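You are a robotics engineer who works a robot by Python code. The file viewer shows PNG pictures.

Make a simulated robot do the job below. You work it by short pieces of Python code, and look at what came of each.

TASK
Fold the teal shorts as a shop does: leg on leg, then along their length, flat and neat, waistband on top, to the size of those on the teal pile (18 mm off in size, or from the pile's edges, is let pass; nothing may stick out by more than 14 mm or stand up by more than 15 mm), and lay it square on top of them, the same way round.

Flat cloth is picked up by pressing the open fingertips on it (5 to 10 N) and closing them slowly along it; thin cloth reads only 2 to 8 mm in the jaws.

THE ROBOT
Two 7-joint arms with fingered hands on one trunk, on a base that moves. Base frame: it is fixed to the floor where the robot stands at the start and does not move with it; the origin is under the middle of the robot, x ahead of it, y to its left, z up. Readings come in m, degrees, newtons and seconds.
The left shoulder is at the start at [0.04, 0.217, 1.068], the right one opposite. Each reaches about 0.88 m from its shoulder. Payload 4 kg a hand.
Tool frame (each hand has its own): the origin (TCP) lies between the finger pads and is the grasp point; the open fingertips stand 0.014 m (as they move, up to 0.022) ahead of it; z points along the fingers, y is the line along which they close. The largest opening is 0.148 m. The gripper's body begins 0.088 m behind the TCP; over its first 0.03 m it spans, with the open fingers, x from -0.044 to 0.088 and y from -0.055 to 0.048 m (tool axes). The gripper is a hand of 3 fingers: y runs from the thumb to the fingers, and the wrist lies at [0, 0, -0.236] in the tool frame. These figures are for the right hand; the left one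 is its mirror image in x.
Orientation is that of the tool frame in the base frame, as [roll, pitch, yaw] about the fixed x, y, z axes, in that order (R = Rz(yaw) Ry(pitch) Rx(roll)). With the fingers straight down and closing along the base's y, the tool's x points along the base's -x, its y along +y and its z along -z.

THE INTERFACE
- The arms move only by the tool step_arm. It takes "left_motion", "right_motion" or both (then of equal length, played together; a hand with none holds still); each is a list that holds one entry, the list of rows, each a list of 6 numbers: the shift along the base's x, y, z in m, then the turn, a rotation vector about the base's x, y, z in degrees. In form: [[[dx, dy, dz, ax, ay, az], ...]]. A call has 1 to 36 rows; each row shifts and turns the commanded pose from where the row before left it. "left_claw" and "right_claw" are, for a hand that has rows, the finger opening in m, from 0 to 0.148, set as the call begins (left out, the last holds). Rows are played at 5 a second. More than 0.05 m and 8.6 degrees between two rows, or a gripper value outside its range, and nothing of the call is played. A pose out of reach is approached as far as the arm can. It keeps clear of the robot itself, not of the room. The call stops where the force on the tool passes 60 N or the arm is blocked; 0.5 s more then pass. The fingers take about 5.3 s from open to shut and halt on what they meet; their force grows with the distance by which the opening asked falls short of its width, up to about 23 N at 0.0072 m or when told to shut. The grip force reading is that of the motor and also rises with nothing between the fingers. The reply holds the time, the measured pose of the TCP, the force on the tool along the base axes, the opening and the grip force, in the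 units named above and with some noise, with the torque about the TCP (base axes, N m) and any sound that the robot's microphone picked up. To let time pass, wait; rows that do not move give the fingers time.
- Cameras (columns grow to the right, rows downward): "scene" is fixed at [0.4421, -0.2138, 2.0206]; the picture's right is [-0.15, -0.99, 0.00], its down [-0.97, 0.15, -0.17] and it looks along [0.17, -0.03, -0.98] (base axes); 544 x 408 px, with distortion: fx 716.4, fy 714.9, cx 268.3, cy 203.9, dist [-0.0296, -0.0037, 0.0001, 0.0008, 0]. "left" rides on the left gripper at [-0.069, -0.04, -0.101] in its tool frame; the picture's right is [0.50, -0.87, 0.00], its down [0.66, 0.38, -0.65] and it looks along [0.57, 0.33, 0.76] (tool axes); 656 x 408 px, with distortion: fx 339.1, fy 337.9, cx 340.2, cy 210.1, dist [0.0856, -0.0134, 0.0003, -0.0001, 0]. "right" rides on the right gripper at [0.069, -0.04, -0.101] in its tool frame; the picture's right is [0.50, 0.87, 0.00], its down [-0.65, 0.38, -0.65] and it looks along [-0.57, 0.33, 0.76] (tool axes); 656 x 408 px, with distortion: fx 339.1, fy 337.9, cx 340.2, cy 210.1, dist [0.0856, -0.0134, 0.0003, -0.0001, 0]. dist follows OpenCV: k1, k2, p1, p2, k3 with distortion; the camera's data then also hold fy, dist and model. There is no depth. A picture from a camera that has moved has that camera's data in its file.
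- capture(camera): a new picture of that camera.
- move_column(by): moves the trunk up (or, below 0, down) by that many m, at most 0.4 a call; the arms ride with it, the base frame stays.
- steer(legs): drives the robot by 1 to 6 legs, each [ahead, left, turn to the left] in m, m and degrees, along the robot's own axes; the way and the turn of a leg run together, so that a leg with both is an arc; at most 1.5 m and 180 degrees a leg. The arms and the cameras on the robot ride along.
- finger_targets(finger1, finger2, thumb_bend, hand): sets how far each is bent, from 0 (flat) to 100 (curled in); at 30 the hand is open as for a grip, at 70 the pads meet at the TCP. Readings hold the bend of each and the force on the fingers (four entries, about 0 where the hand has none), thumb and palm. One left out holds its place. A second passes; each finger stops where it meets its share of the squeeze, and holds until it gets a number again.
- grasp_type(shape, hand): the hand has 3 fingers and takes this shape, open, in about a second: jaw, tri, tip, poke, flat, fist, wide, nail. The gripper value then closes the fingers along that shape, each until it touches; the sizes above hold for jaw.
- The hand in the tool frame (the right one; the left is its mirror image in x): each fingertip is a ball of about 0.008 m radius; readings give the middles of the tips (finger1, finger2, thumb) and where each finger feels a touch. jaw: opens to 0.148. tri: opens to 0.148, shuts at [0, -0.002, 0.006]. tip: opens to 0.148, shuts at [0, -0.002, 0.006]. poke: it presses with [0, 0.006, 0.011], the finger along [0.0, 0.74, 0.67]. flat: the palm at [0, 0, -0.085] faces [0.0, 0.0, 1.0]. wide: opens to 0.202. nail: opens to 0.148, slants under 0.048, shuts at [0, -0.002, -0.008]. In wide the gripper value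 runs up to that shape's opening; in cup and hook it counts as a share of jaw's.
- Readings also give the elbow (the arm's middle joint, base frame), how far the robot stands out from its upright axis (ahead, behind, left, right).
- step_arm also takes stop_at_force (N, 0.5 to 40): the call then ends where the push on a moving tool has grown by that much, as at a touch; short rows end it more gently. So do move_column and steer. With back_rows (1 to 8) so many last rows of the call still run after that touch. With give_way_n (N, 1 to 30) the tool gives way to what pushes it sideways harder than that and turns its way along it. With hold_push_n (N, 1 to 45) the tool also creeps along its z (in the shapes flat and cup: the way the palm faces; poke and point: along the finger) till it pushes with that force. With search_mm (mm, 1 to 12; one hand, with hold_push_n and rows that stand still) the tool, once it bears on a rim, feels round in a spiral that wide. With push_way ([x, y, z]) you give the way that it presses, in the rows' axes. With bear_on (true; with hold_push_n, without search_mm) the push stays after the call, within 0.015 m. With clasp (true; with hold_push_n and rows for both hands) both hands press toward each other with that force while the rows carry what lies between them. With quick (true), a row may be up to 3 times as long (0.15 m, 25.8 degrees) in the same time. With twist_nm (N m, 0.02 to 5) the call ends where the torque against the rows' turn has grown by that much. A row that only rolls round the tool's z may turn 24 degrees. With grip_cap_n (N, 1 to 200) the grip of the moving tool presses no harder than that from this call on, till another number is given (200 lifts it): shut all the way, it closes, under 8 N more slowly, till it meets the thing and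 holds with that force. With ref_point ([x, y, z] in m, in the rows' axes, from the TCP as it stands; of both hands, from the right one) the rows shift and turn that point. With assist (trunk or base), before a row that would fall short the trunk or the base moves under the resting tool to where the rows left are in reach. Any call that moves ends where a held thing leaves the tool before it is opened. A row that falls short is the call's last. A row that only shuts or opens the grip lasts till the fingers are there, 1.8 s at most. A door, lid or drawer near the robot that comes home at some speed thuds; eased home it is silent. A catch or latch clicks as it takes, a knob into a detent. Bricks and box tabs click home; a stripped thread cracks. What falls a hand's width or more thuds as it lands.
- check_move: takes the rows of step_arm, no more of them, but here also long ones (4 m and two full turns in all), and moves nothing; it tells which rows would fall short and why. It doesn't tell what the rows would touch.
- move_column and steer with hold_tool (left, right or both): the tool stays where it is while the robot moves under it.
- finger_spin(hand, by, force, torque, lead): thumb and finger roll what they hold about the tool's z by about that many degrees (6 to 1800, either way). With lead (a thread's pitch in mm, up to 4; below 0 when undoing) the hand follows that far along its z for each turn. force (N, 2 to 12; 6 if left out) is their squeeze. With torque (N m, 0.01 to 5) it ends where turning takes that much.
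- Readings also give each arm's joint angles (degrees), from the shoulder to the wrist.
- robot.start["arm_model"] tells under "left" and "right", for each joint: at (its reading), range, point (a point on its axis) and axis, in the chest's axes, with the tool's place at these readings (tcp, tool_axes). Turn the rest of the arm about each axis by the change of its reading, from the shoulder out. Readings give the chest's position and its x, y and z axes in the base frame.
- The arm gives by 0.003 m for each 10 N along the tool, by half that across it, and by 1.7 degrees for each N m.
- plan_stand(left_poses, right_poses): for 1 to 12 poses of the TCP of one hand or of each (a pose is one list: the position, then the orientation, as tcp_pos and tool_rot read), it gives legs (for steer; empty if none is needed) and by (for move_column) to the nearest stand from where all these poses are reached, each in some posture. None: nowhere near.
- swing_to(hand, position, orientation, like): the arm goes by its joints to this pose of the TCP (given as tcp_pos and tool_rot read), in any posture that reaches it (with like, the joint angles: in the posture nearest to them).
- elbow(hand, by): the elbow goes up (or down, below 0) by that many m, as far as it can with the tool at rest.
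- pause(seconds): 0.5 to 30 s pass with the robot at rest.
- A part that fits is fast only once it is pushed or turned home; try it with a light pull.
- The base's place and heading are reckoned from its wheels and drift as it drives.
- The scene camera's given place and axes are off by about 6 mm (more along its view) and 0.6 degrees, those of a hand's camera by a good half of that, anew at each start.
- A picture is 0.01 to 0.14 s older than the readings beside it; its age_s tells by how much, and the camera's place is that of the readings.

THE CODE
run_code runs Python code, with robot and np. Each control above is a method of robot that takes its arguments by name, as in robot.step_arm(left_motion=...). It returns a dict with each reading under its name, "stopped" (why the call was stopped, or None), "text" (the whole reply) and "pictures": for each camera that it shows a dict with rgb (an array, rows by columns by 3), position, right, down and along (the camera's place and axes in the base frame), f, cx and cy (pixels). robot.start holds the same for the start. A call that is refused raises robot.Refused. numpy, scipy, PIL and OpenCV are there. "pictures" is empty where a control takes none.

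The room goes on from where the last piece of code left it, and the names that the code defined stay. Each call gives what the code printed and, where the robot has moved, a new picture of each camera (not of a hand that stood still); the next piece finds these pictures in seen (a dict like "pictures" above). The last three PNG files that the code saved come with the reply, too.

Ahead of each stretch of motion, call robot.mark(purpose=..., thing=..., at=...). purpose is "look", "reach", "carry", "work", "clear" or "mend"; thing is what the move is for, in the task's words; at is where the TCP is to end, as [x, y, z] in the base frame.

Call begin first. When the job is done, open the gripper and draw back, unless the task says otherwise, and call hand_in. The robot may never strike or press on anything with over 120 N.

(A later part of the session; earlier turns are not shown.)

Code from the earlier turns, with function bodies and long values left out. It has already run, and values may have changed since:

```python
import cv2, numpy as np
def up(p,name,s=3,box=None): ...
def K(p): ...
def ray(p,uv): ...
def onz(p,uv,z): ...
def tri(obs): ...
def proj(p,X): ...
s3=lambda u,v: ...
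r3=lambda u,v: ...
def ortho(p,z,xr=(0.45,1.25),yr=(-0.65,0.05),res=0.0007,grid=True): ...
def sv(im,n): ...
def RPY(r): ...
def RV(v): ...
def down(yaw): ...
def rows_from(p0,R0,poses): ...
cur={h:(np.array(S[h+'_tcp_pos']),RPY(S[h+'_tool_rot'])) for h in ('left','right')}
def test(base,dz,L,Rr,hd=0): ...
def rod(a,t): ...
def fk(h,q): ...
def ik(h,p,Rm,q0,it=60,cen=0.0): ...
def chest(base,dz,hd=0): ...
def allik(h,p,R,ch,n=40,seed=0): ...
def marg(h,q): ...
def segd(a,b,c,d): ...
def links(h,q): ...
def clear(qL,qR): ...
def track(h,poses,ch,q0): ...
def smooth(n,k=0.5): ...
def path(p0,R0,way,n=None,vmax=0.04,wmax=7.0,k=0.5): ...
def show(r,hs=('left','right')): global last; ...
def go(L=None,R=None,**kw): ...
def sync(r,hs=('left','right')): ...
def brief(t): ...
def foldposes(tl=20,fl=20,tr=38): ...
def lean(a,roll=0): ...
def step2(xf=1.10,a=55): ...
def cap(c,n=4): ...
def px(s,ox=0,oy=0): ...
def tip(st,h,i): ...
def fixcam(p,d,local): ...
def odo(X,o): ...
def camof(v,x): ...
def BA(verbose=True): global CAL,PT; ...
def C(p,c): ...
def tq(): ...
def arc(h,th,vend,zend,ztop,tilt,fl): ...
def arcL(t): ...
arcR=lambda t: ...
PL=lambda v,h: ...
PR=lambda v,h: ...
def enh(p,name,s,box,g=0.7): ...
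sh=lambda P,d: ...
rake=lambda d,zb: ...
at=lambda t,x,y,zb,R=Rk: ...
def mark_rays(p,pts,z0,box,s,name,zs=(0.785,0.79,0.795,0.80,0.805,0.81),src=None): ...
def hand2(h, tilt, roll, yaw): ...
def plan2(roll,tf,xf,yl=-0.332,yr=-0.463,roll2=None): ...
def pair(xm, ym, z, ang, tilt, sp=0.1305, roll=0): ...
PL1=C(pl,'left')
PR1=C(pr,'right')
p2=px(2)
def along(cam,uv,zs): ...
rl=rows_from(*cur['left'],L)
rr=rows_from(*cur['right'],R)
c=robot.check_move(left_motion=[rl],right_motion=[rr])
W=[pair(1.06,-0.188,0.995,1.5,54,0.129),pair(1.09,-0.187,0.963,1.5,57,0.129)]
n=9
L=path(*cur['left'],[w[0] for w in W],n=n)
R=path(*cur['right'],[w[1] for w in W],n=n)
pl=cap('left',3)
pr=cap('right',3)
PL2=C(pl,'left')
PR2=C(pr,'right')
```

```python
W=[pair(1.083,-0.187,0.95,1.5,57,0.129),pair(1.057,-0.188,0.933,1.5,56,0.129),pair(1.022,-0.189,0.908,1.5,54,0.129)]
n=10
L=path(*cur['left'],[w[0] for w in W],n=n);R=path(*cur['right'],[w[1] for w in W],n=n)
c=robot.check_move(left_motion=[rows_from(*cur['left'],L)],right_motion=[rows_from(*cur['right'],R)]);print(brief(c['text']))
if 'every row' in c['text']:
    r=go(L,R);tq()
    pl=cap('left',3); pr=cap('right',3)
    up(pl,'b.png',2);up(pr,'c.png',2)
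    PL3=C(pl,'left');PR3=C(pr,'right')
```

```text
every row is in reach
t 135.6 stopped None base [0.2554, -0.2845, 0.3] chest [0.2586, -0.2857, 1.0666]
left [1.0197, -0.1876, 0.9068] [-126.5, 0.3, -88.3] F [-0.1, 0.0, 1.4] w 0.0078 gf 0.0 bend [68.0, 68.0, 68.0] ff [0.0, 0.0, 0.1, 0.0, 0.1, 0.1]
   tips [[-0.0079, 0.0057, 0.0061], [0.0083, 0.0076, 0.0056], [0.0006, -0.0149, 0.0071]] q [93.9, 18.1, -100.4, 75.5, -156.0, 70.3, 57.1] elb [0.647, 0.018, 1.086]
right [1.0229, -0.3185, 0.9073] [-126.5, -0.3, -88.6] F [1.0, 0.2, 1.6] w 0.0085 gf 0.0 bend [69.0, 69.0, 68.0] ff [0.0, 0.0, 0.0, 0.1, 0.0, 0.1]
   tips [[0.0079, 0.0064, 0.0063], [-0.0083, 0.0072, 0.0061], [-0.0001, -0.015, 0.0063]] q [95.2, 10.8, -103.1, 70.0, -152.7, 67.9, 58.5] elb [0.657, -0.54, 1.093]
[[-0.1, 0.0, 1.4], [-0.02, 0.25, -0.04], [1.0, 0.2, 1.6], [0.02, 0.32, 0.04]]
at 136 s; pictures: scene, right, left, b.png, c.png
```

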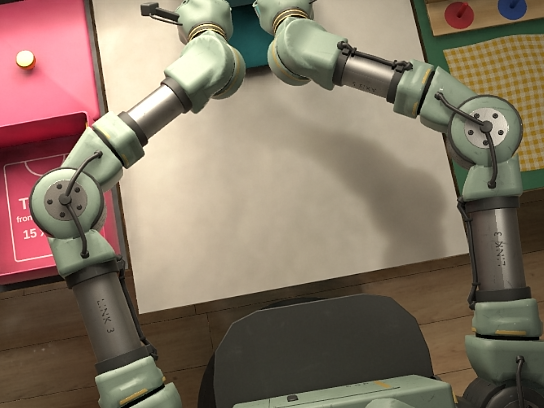

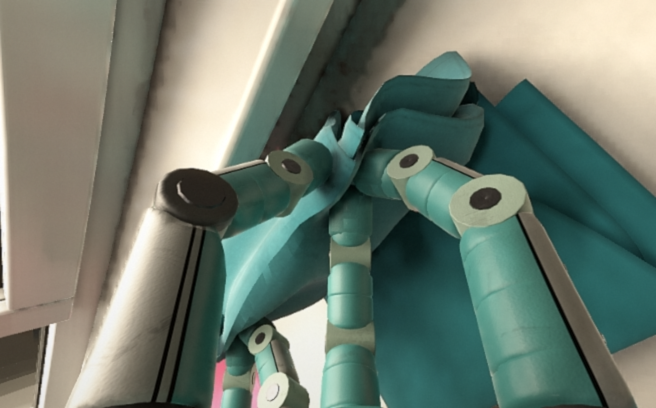

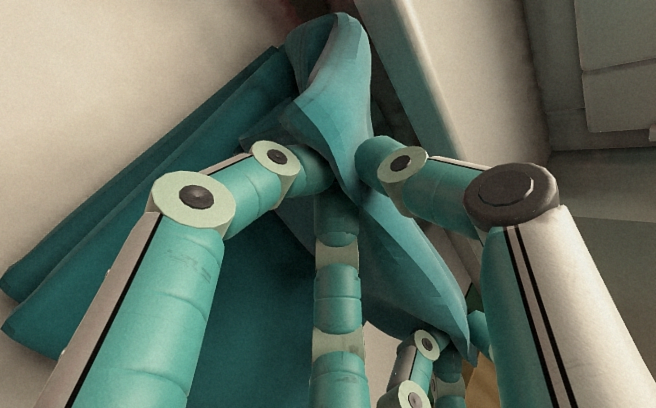

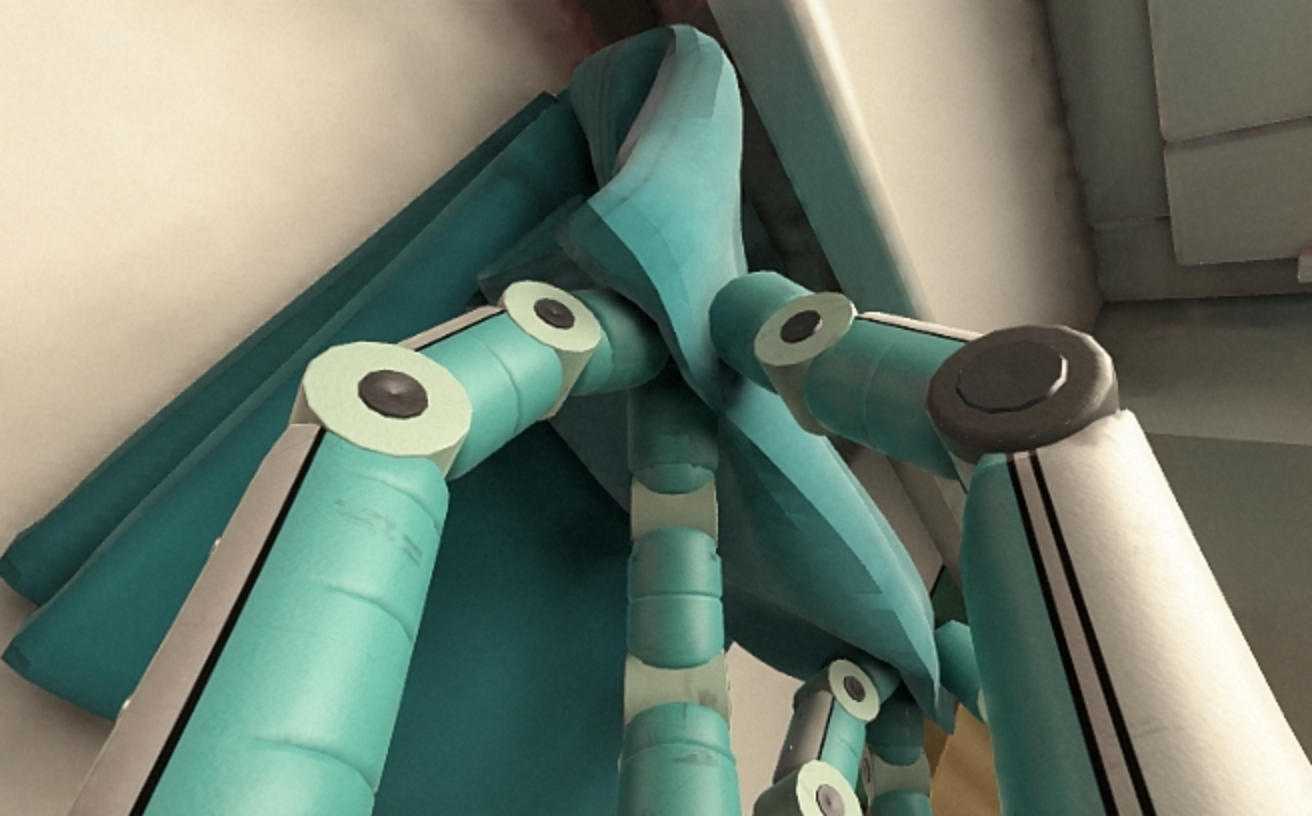

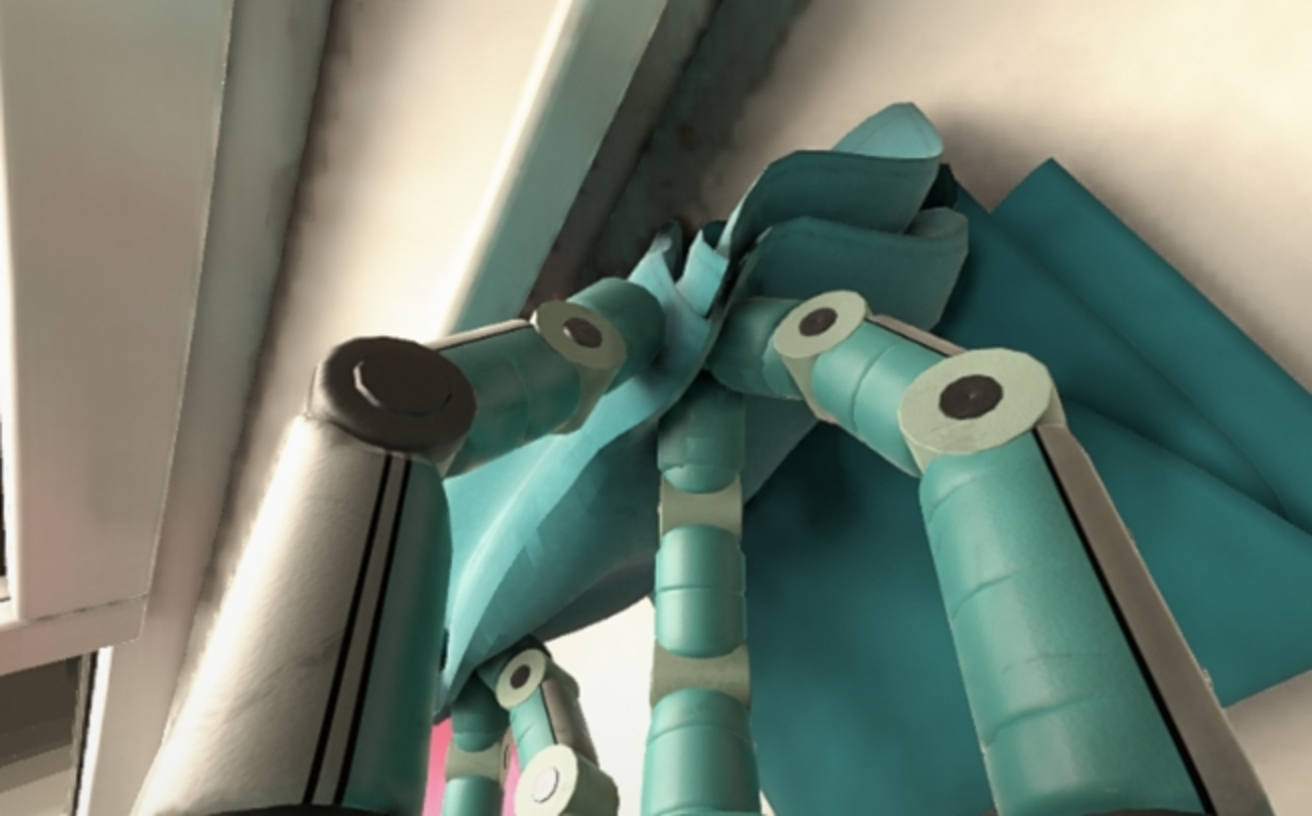

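```python
enh(pl,'a.png',5,(200,0,400,230),g=0.55);enh(pr,'b.png',4,(280,30,520,290),g=0.6)
for nm,cam,uv in (('waistL',PL3,p2(570,90)),('hemL',PL3,p2(479,279)),('hemL far',PL3,p2(580,197)),('hemR1',PR3,p2(905,102)),('hemR2',PR3,p2(945,208))):
    print(nm);along(cam,uv,[0.79,0.80,0.81,0.82,0.84])
for nm,cam,uv in (('farL',PL3,p2(545,92)),('nearL1',PL3,p2(2,570)),('nearL2',PL3,p2(3,657)),('hemlow',PR3,p2(1052,158))):
    print(nm,[onz(cam,uv,z).round(4) for z in (0.785,0.80)])
print(tri([(PL1,p2(77,418)),(PL3,p2(2,570))]), tri([(PL1,p2(80,472)),(PL3,p2(3,657))]))
```

```text
waistL
   z 0.79 [ 1.1265 -0.1618  0.79  ]
   z 0.8 [ 1.1184 -0.16    0.8   ]
   z 0.81 [ 1.1104 -0.1582  0.81  ]
   z 0.82 [ 1.1023 -0.1565  0.82  ]
   z 0.84 [ 1.0862 -0.1529  0.84  ]
hemL
   z 0.79 [ 1.0547 -0.185   0.79  ]
   z 0.8 [ 1.0502 -0.1821  0.8   ]
   z 0.81 [ 1.0456 -0.1792  0.81  ]
   z 0.82 [ 1.041  -0.1763  0.82  ]
   z 0.84 [ 1.0319 -0.1705  0.84  ]
hemL far
   z 0.79 [ 1.1054 -0.1892  0.79  ]
   z 0.8 [ 1.0983 -0.1861  0.8   ]
   z 0.81 [ 1.0913 -0.183   0.81  ]
   z 0.82 [ 1.0842 -0.1799  0.82  ]
   z 0.84 [ 1.0702 -0.1737  0.84  ]
hemR1
   z 0.79 [ 1.0965 -0.3644  0.79  ]
   z 0.8 [ 1.0904 -0.3655  0.8   ]
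   z 0.81 [ 1.0844 -0.3667  0.81  ]
   z 0.82 [ 1.0783 -0.3678  0.82  ]
   z 0.84 [ 1.0662 -0.3701  0.84  ]
hemR2
   z 0.79 [ 1.062  -0.3512  0.79  ]
   z 0.8 [ 1.0576 -0.353   0.8   ]
   z 0.81 [ 1.0532 -0.3547  0.81  ]
   z 0.82 [ 1.0487 -0.3565  0.82  ]
   z 0.84 [ 1.0399 -0.3601  0.84  ]
farL [array([ 1.1208, -0.158 ,  0.785 ]), array([ 1.1094, -0.1557,  0.8   ])]
nearL1 [array([ 0.9276, -0.1627,  0.785 ]), array([ 0.93  , -0.1601,  0.8   ])]
nearL2 [array([ 0.9139, -0.1761,  0.785 ]), array([ 0.9173, -0.1725,  0.8   ])]
hemlow [array([ 1.0505, -0.3772,  0.785 ]), array([ 1.0448, -0.378 ,  0.8   ])]
(array([ 0.9308, -0.159 ,  0.8056]), [0.0001, 0.0001]) (array([ 0.9176, -0.1722,  0.8014]), [0.0001, 0.0001])
at 136 s; pictures: a.png, b.png
```

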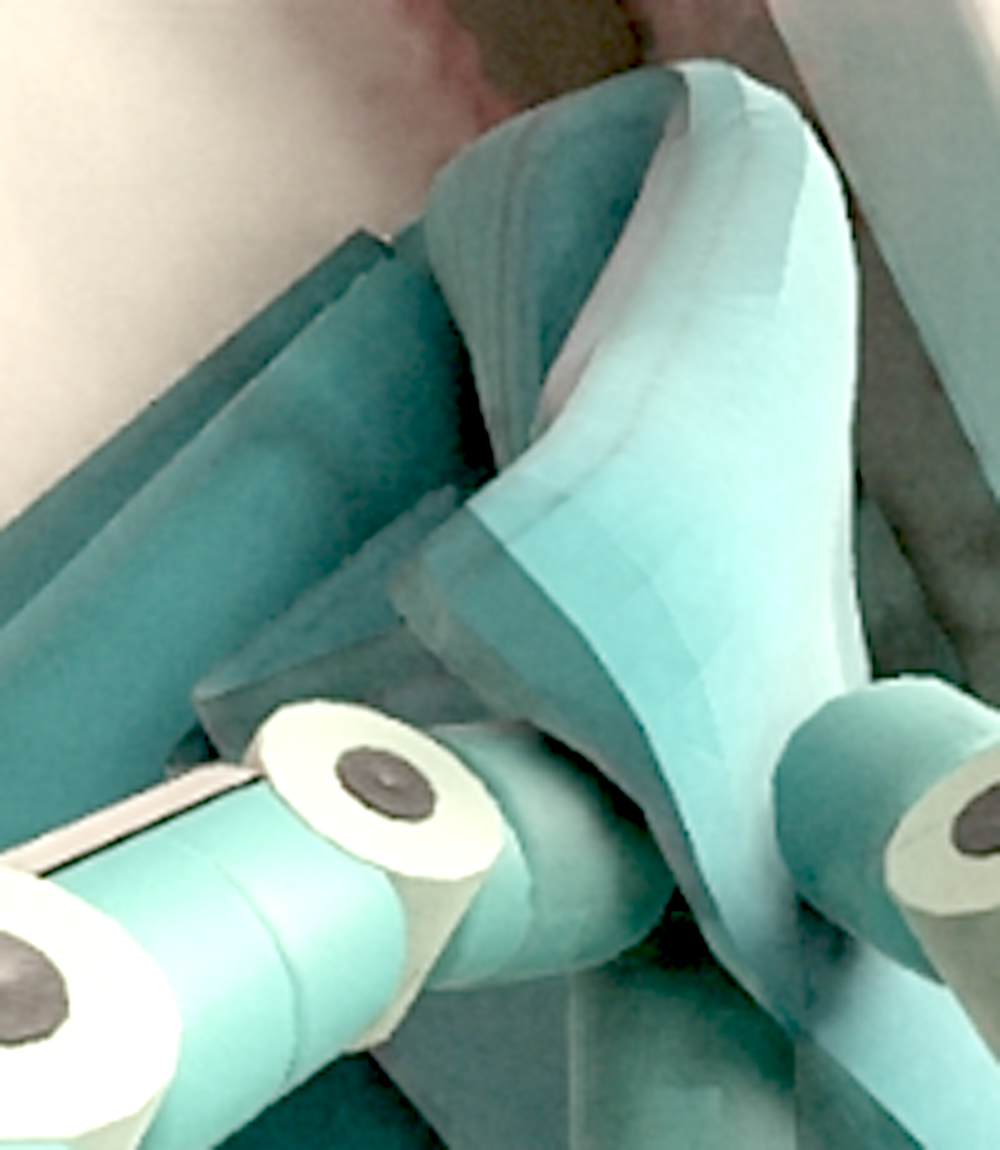

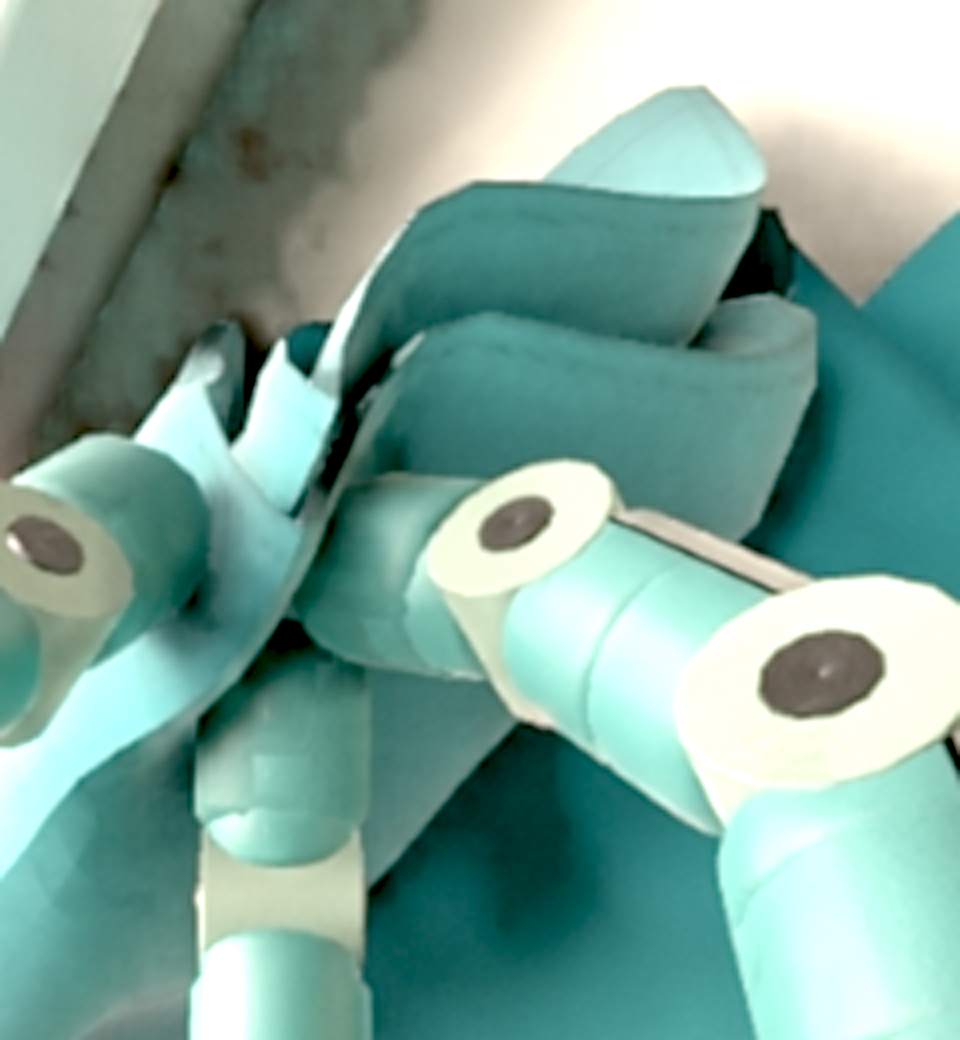

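```python
W=[pair(0.985,-0.190,0.877,1.5,52,0.129),pair(0.952,-0.191,0.838,1.5,49,0.129)]
n=9
L=path(*cur['left'],[w[0] for w in W],n=n);R=path(*cur['right'],[w[1] for w in W],n=n)
c=robot.check_move(left_motion=[rows_from(*cur['left'],L)],right_motion=[rows_from(*cur['right'],R)]);print(brief(c['text']))
if 'every row' in c['text']:
    r=go(L,R);tq()
    ps=cap('scene',3);pl=cap('left',3); pr=cap('right',3)
    up(ps,'a.png',4,(140,0,380,140));up(pl,'b.png',2);up(pr,'c.png',2)
    PL4=C(pl,'left');PR4=C(pr,'right');PS4=C(ps,'scene')
```

```text
every row is in reach
t 138.1 stopped None base [0.2554, -0.2845, 0.3] chest [0.2584, -0.2857, 1.0649]
left [0.9492, -0.1898, 0.8363] [-131.7, 0.2, -88.3] F [-0.1, 0.9, 0.6] w 0.0074 gf 0.0 bend [68.0, 68.0, 68.0] ff [0.1, 0.1, 0.1, 0.0, 0.0, 0.0]
   tips [[-0.0079, 0.0057, 0.0061], [0.0083, 0.0076, 0.0056], [0.0006, -0.0149, 0.0071]] q [92.4, 21.7, -106.8, 90.9, -160.7, 76.4, 67.6] elb [0.641, 0.041, 1.072]
right [0.9531, -0.3208, 0.8376] [-131.6, -0.5, -88.6] F [0.8, -0.2, 1.3] w 0.0085 gf 0.1 bend [68.0, 69.0, 68.0] ff [0.0, 0.0, 0.1, 0.0, 0.1, 0.1]
   tips [[0.0083, 0.0066, 0.0056], [-0.0083, 0.0072, 0.0061], [-0.0001, -0.015, 0.0063]] q [93.8, 14.5, -109.0, 86.1, -157.8, 74.5, 69.2] elb [0.655, -0.564, 1.08]
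[[-0.1, 0.9, 0.6], [-0.12, 0.06, -0.11], [0.8, -0.2, 1.3], [0.05, 0.22, 0.05]]
at 140 s; pictures: scene, right, left, a.png, b.png, c.png
```

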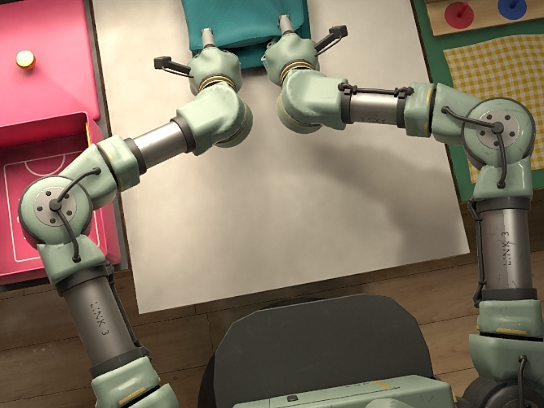

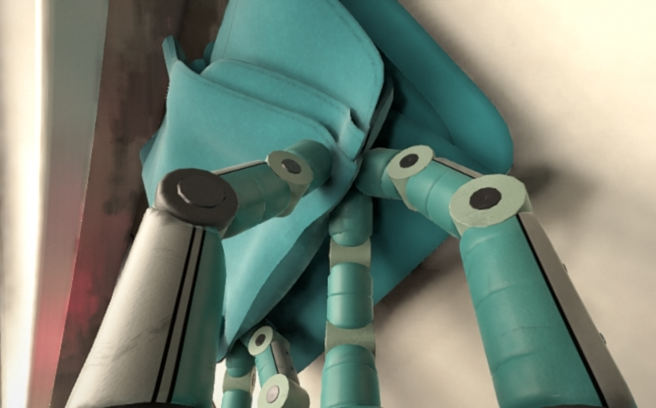

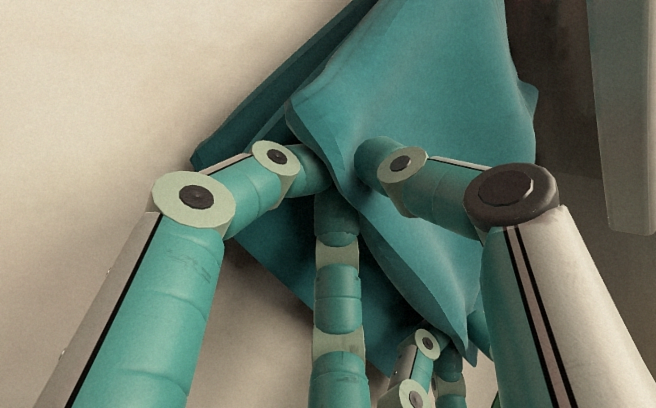

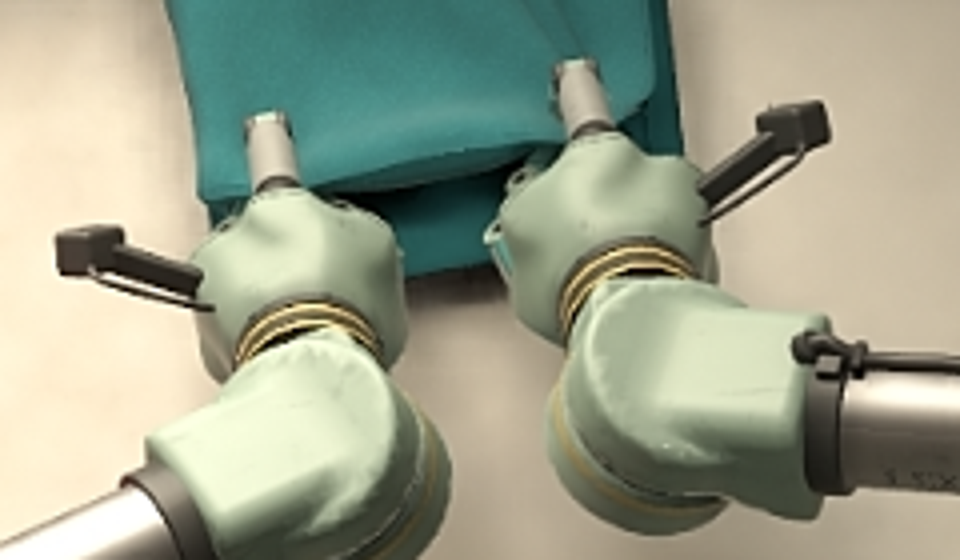

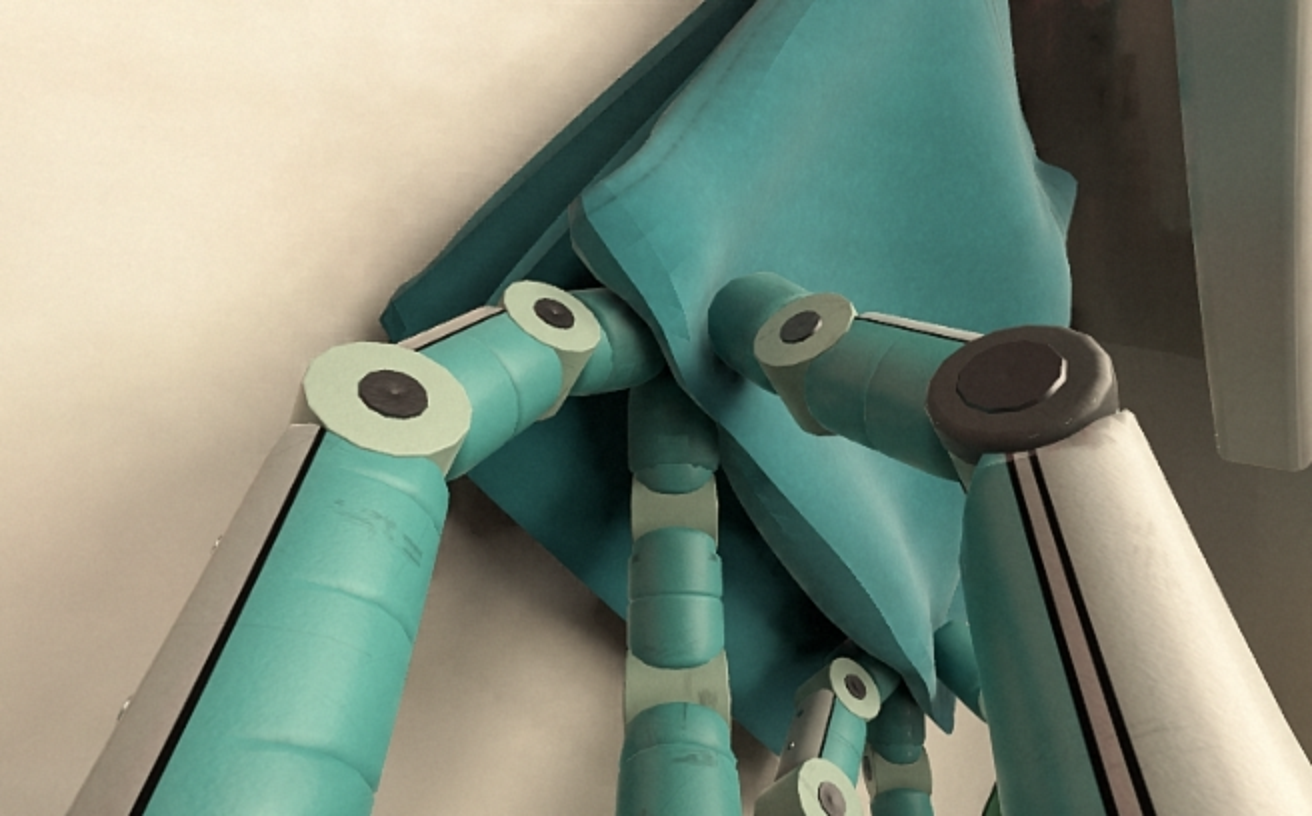

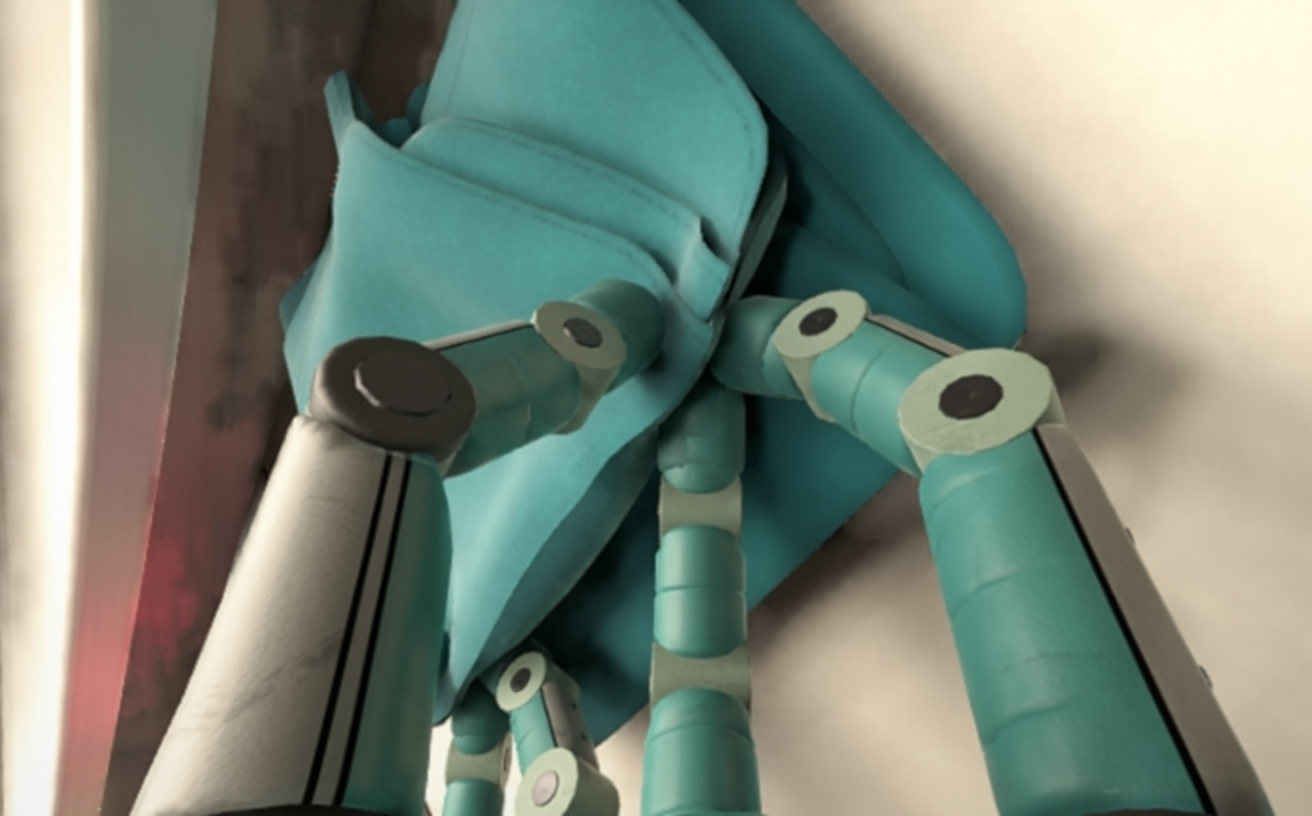

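```python
def pile_outline(im,xr,yr,res):
    P=[(0.918,-0.171),(1.113,-0.159),(1.114,-0.286),(1.060,-0.300),(1.060,-0.360),(0.926,-0.363),(0.918,-0.171)]
    pts=np.array([[(yr[1]-y)/res,(xr[1]-x)/res] for x,y in P]).round().astype(np.int32)
    im=im.copy();cv2.polylines(im,[pts],False,(255,0,255),1);return im
xr=(0.87,1.17);yr=(-0.42,-0.11);res=0.0004
sv(pile_outline(ortho(PS4,0.82,xr,yr,res),xr,yr,res),'a.png')
sv(pile_outline(ortho(PL4,0.82,xr,yr,res),xr,yr,res),'b.png')
sv(pile_outline(ortho(PR4,0.82,xr,yr,res),xr,yr,res),'c.png')
for nm,cam,uv in (('waistR tip',PR4,p2(335,73)),('sil',PR4,p2(352,122)),('sil2',PR4,p2(333,225)),('sil3',PR4,p2(281,305)),('Lsil',PL4,p2(1076,182)),('Lsil2',PL4,p2(1040,160)),('Lsil3',PL4,p2(1010,5))):
    print(nm);along(cam,uv,[0.81,0.82,0.83,0.84])
```

```text
waistR tip
   z 0.81 [ 1.154 -0.264  0.81 ]
   z 0.82 [ 1.1345 -0.274   0.82  ]
   z 0.83 [ 1.115 -0.284  0.83 ]
   z 0.84 [ 1.0955 -0.294   0.84  ]
sil
   z 0.81 [ 1.1365 -0.257   0.81  ]
   z 0.82 [ 1.1184 -0.2676  0.82  ]
   z 0.83 [ 1.1002 -0.2781  0.83  ]
   z 0.84 [ 1.0821 -0.2887  0.84  ]
sil2
   z 0.81 [ 1.1311 -0.2161  0.81  ]
   z 0.82 [ 1.1134 -0.2299  0.82  ]
   z 0.83 [ 1.0957 -0.2436  0.83  ]
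   z 0.84 [ 1.078  -0.2574  0.84  ]
sil3
   z 0.81 [ 1.1523 -0.1534  0.81  ]
   z 0.82 [ 1.1329 -0.1721  0.82  ]
   z 0.83 [ 1.1136 -0.1908  0.83  ]
   z 0.84 [ 1.0942 -0.2095  0.84  ]
Lsil
   z 0.81 [ 1.158  -0.2922  0.81  ]
   z 0.82 [ 1.1363 -0.2784  0.82  ]
   z 0.83 [ 1.1145 -0.2647  0.83  ]
   z 0.84 [ 1.0928 -0.2509  0.84  ]
Lsil2
   z 0.81 [ 1.1358 -0.2675  0.81  ]
   z 0.82 [ 1.116  -0.2558  0.82  ]
   z 0.83 [ 1.0961 -0.2441  0.83  ]
   z 0.84 [ 1.0763 -0.2324  0.84  ]
Lsil3
   z 0.81 [ 1.136  -0.2132  0.81  ]
   z 0.82 [ 1.1161 -0.206   0.82  ]
   z 0.83 [ 1.0962 -0.1989  0.83  ]
   z 0.84 [ 1.0764 -0.1917  0.84  ]
at 140 s; pictures: a.png, b.png, c.png
```

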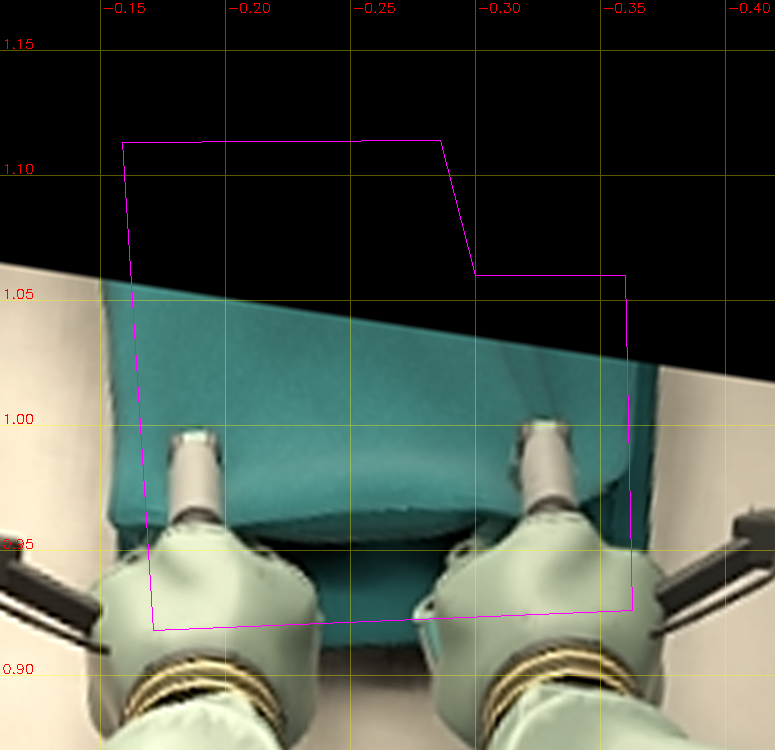

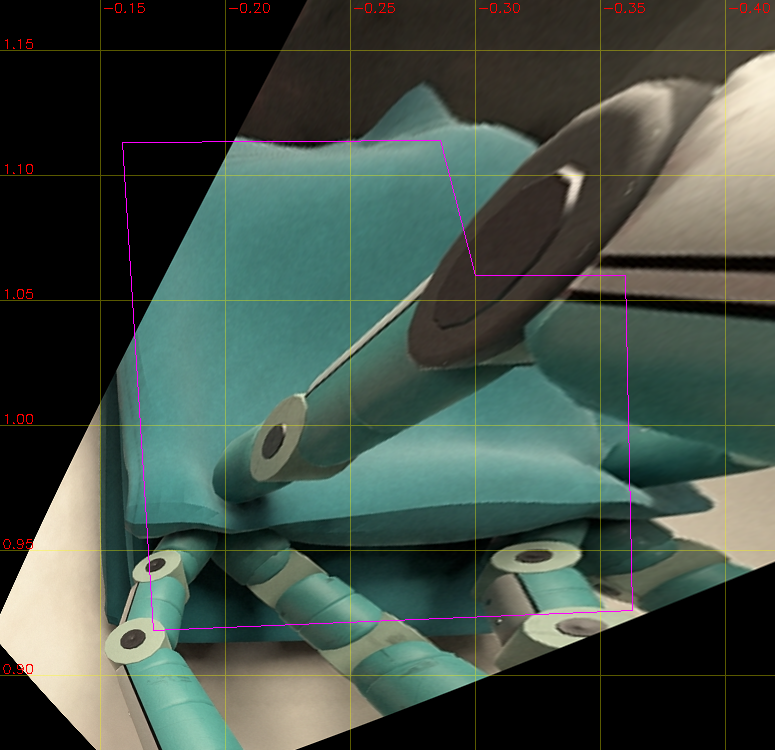

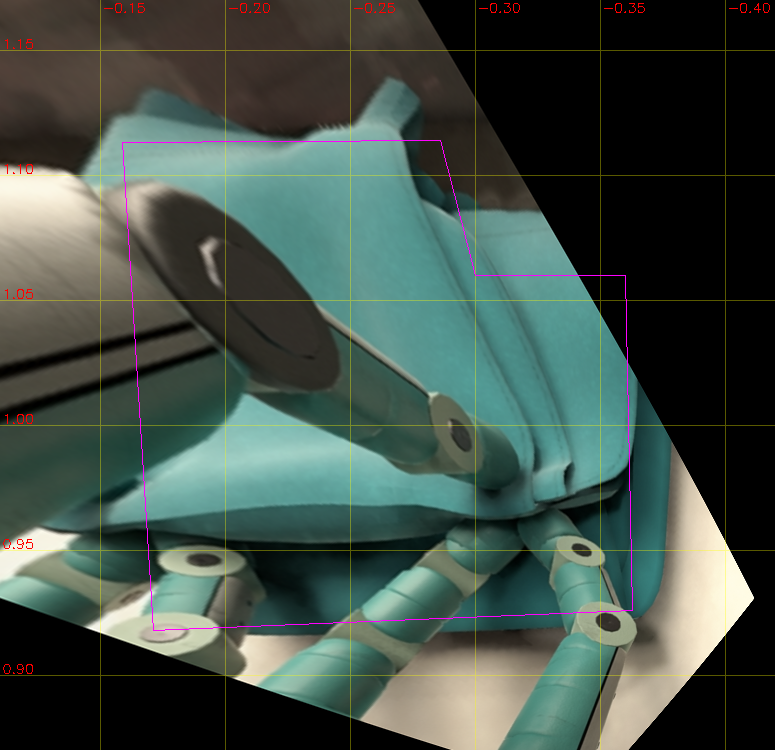

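```python
s4=px(4,140,0)
print('left apex',tri([(PL4,p2(572,212)),(PS4,s4(200,200))]))
print('waistR',tri([(PL4,p2(1076,182)),(PR4,p2(333,75))]))
print('right apex top',tri([(PL4,p2(936,700)),(PR4,p2(712,325))]))
print('right apex low',tri([(PL4,p2(950,733)),(PR4,p2(737,262))]))
print('left apex R', tri([(PL4,p2(572,212)),(PR4,p2(437,722))]))
for h in ('left','right'):
    print(h,[tip(last,h,i).round(4) for i in range(3)])
enh(pr,'a.png',5,(130,10,280,200),g=0.8)
enh(pr,'b.png',5,(300,40,460,220),g=0.8)
```

```text
left apex (array([ 0.9513, -0.1554,  0.8375]), [0.002, 0.002])
waistR (array([ 1.1309, -0.2751,  0.8224]), [0.0001, 0.0001])
right apex top (array([ 0.9584, -0.3344,  0.8374]), [0.0002, 0.0002])
right apex low (array([ 0.9574, -0.348 ,  0.8403]), [0.0027, 0.0027])
left apex R (array([ 0.9529, -0.1575,  0.8319]), [0.0006, 0.0006])
left [array([ 0.9497, -0.1819,  0.828 ]), array([ 0.9486, -0.1981,  0.8269]), array([ 0.9644, -0.19  ,  0.8427])]
right [array([ 0.9531, -0.3292,  0.829 ]), array([ 0.9527, -0.3126,  0.8281]), array([ 0.9678, -0.3203,  0.8446])]
at 140 s; pictures: a.png, b.png
```

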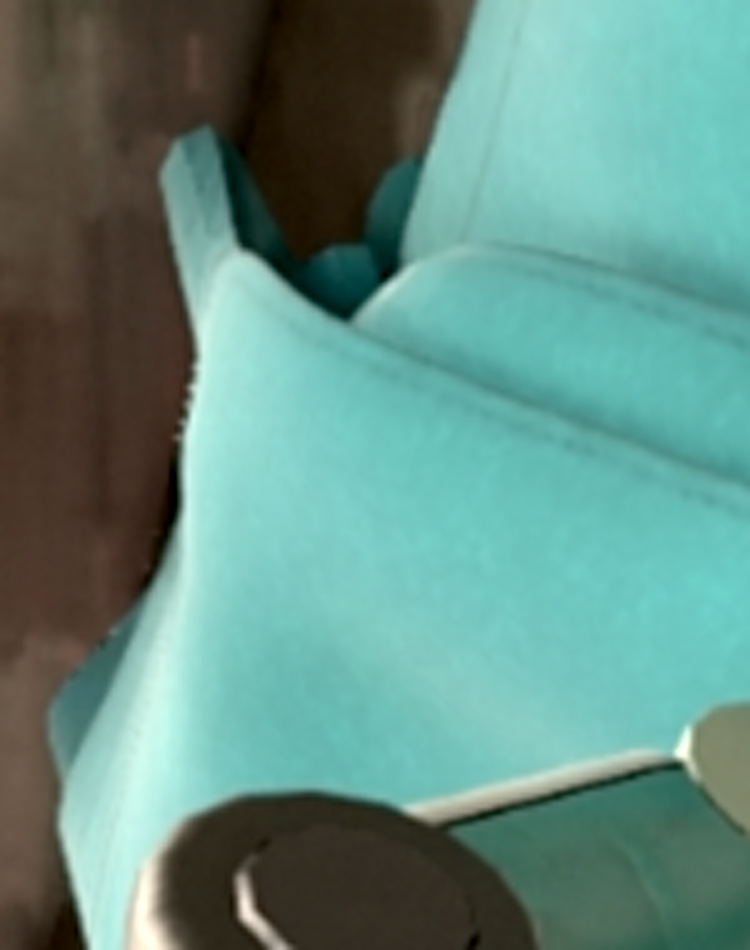

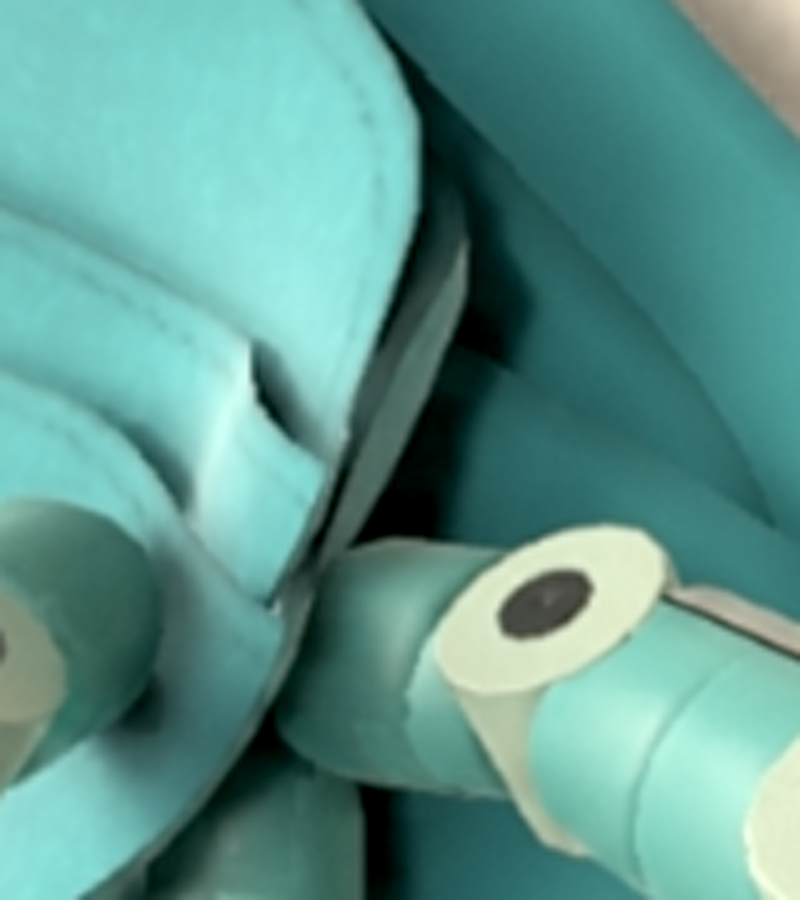

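```python
W=[pair(0.937,-0.1935,0.830,1.7,48,0.129),pair(0.924,-0.195,0.826,1.8,47,0.129)]
n=7
L=path(*cur['left'],[w[0] for w in W],n=n);R=path(*cur['right'],[w[1] for w in W],n=n)
c=robot.check_move(left_motion=[rows_from(*cur['left'],L)],right_motion=[rows_from(*cur['right'],R)]);print(brief(c['text']))
if 'every row' in c['text']:
    r=go(L,R);tq()
    ps=cap('scene',3);pl=cap('left',3); pr=cap('right',3)
    PL5=C(pl,'left');PR5=C(pr,'right');PS5=C(ps,'scene')
    sv(pile_outline(ortho(PS5,0.815,xr,yr,res),xr,yr,res),'a.png');up(pl,'b.png',2);up(pr,'c.png',2)
```

```text
every row is in reach
t 141.7 stopped None base [0.2554, -0.2845, 0.3] chest [0.2582, -0.2858, 1.0649]
left [0.9212, -0.1945, 0.8253] [-133.7, 0.2, -87.9] F [0.5, 0.4, 2.6] w 0.007 gf 0.9 bend [69.0, 69.0, 67.0] ff [0.2, 1.2, 0.0, 0.0, 0.1, 0.1]
   tips [[-0.0089, 0.004, 0.0061], [0.0093, 0.0042, 0.0062], [0.0001, -0.0159, 0.0076]] q [92.4, 22.2, -107.5, 96.1, -161.7, 80.4, 69.5] elb [0.64, 0.045, 1.071]
right [0.9263, -0.3252, 0.8256] [-133.5, -0.4, -88.6] F [1.8, -0.4, 3.2] w 0.0081 gf 0.3 bend [69.0, 69.0, 67.0] ff [0.5, 0.5, 0.0, 0.0, 0.0, 0.1]
   tips [[0.0086, 0.0033, 0.0062], [-0.0084, 0.0046, 0.0068], [0.0001, -0.0165, 0.0077]] q [93.8, 16.2, -109.8, 92.0, -159.0, 77.6, 71.0] elb [0.653, -0.575, 1.079]
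[[0.5, 0.4, 2.6], [-0.09, 0.01, -0.09], [1.8, -0.4, 3.2], [0.07, 0.23, 0.08]]
at 142 s; pictures: scene, right, left, a.png, b.png, c.png
```

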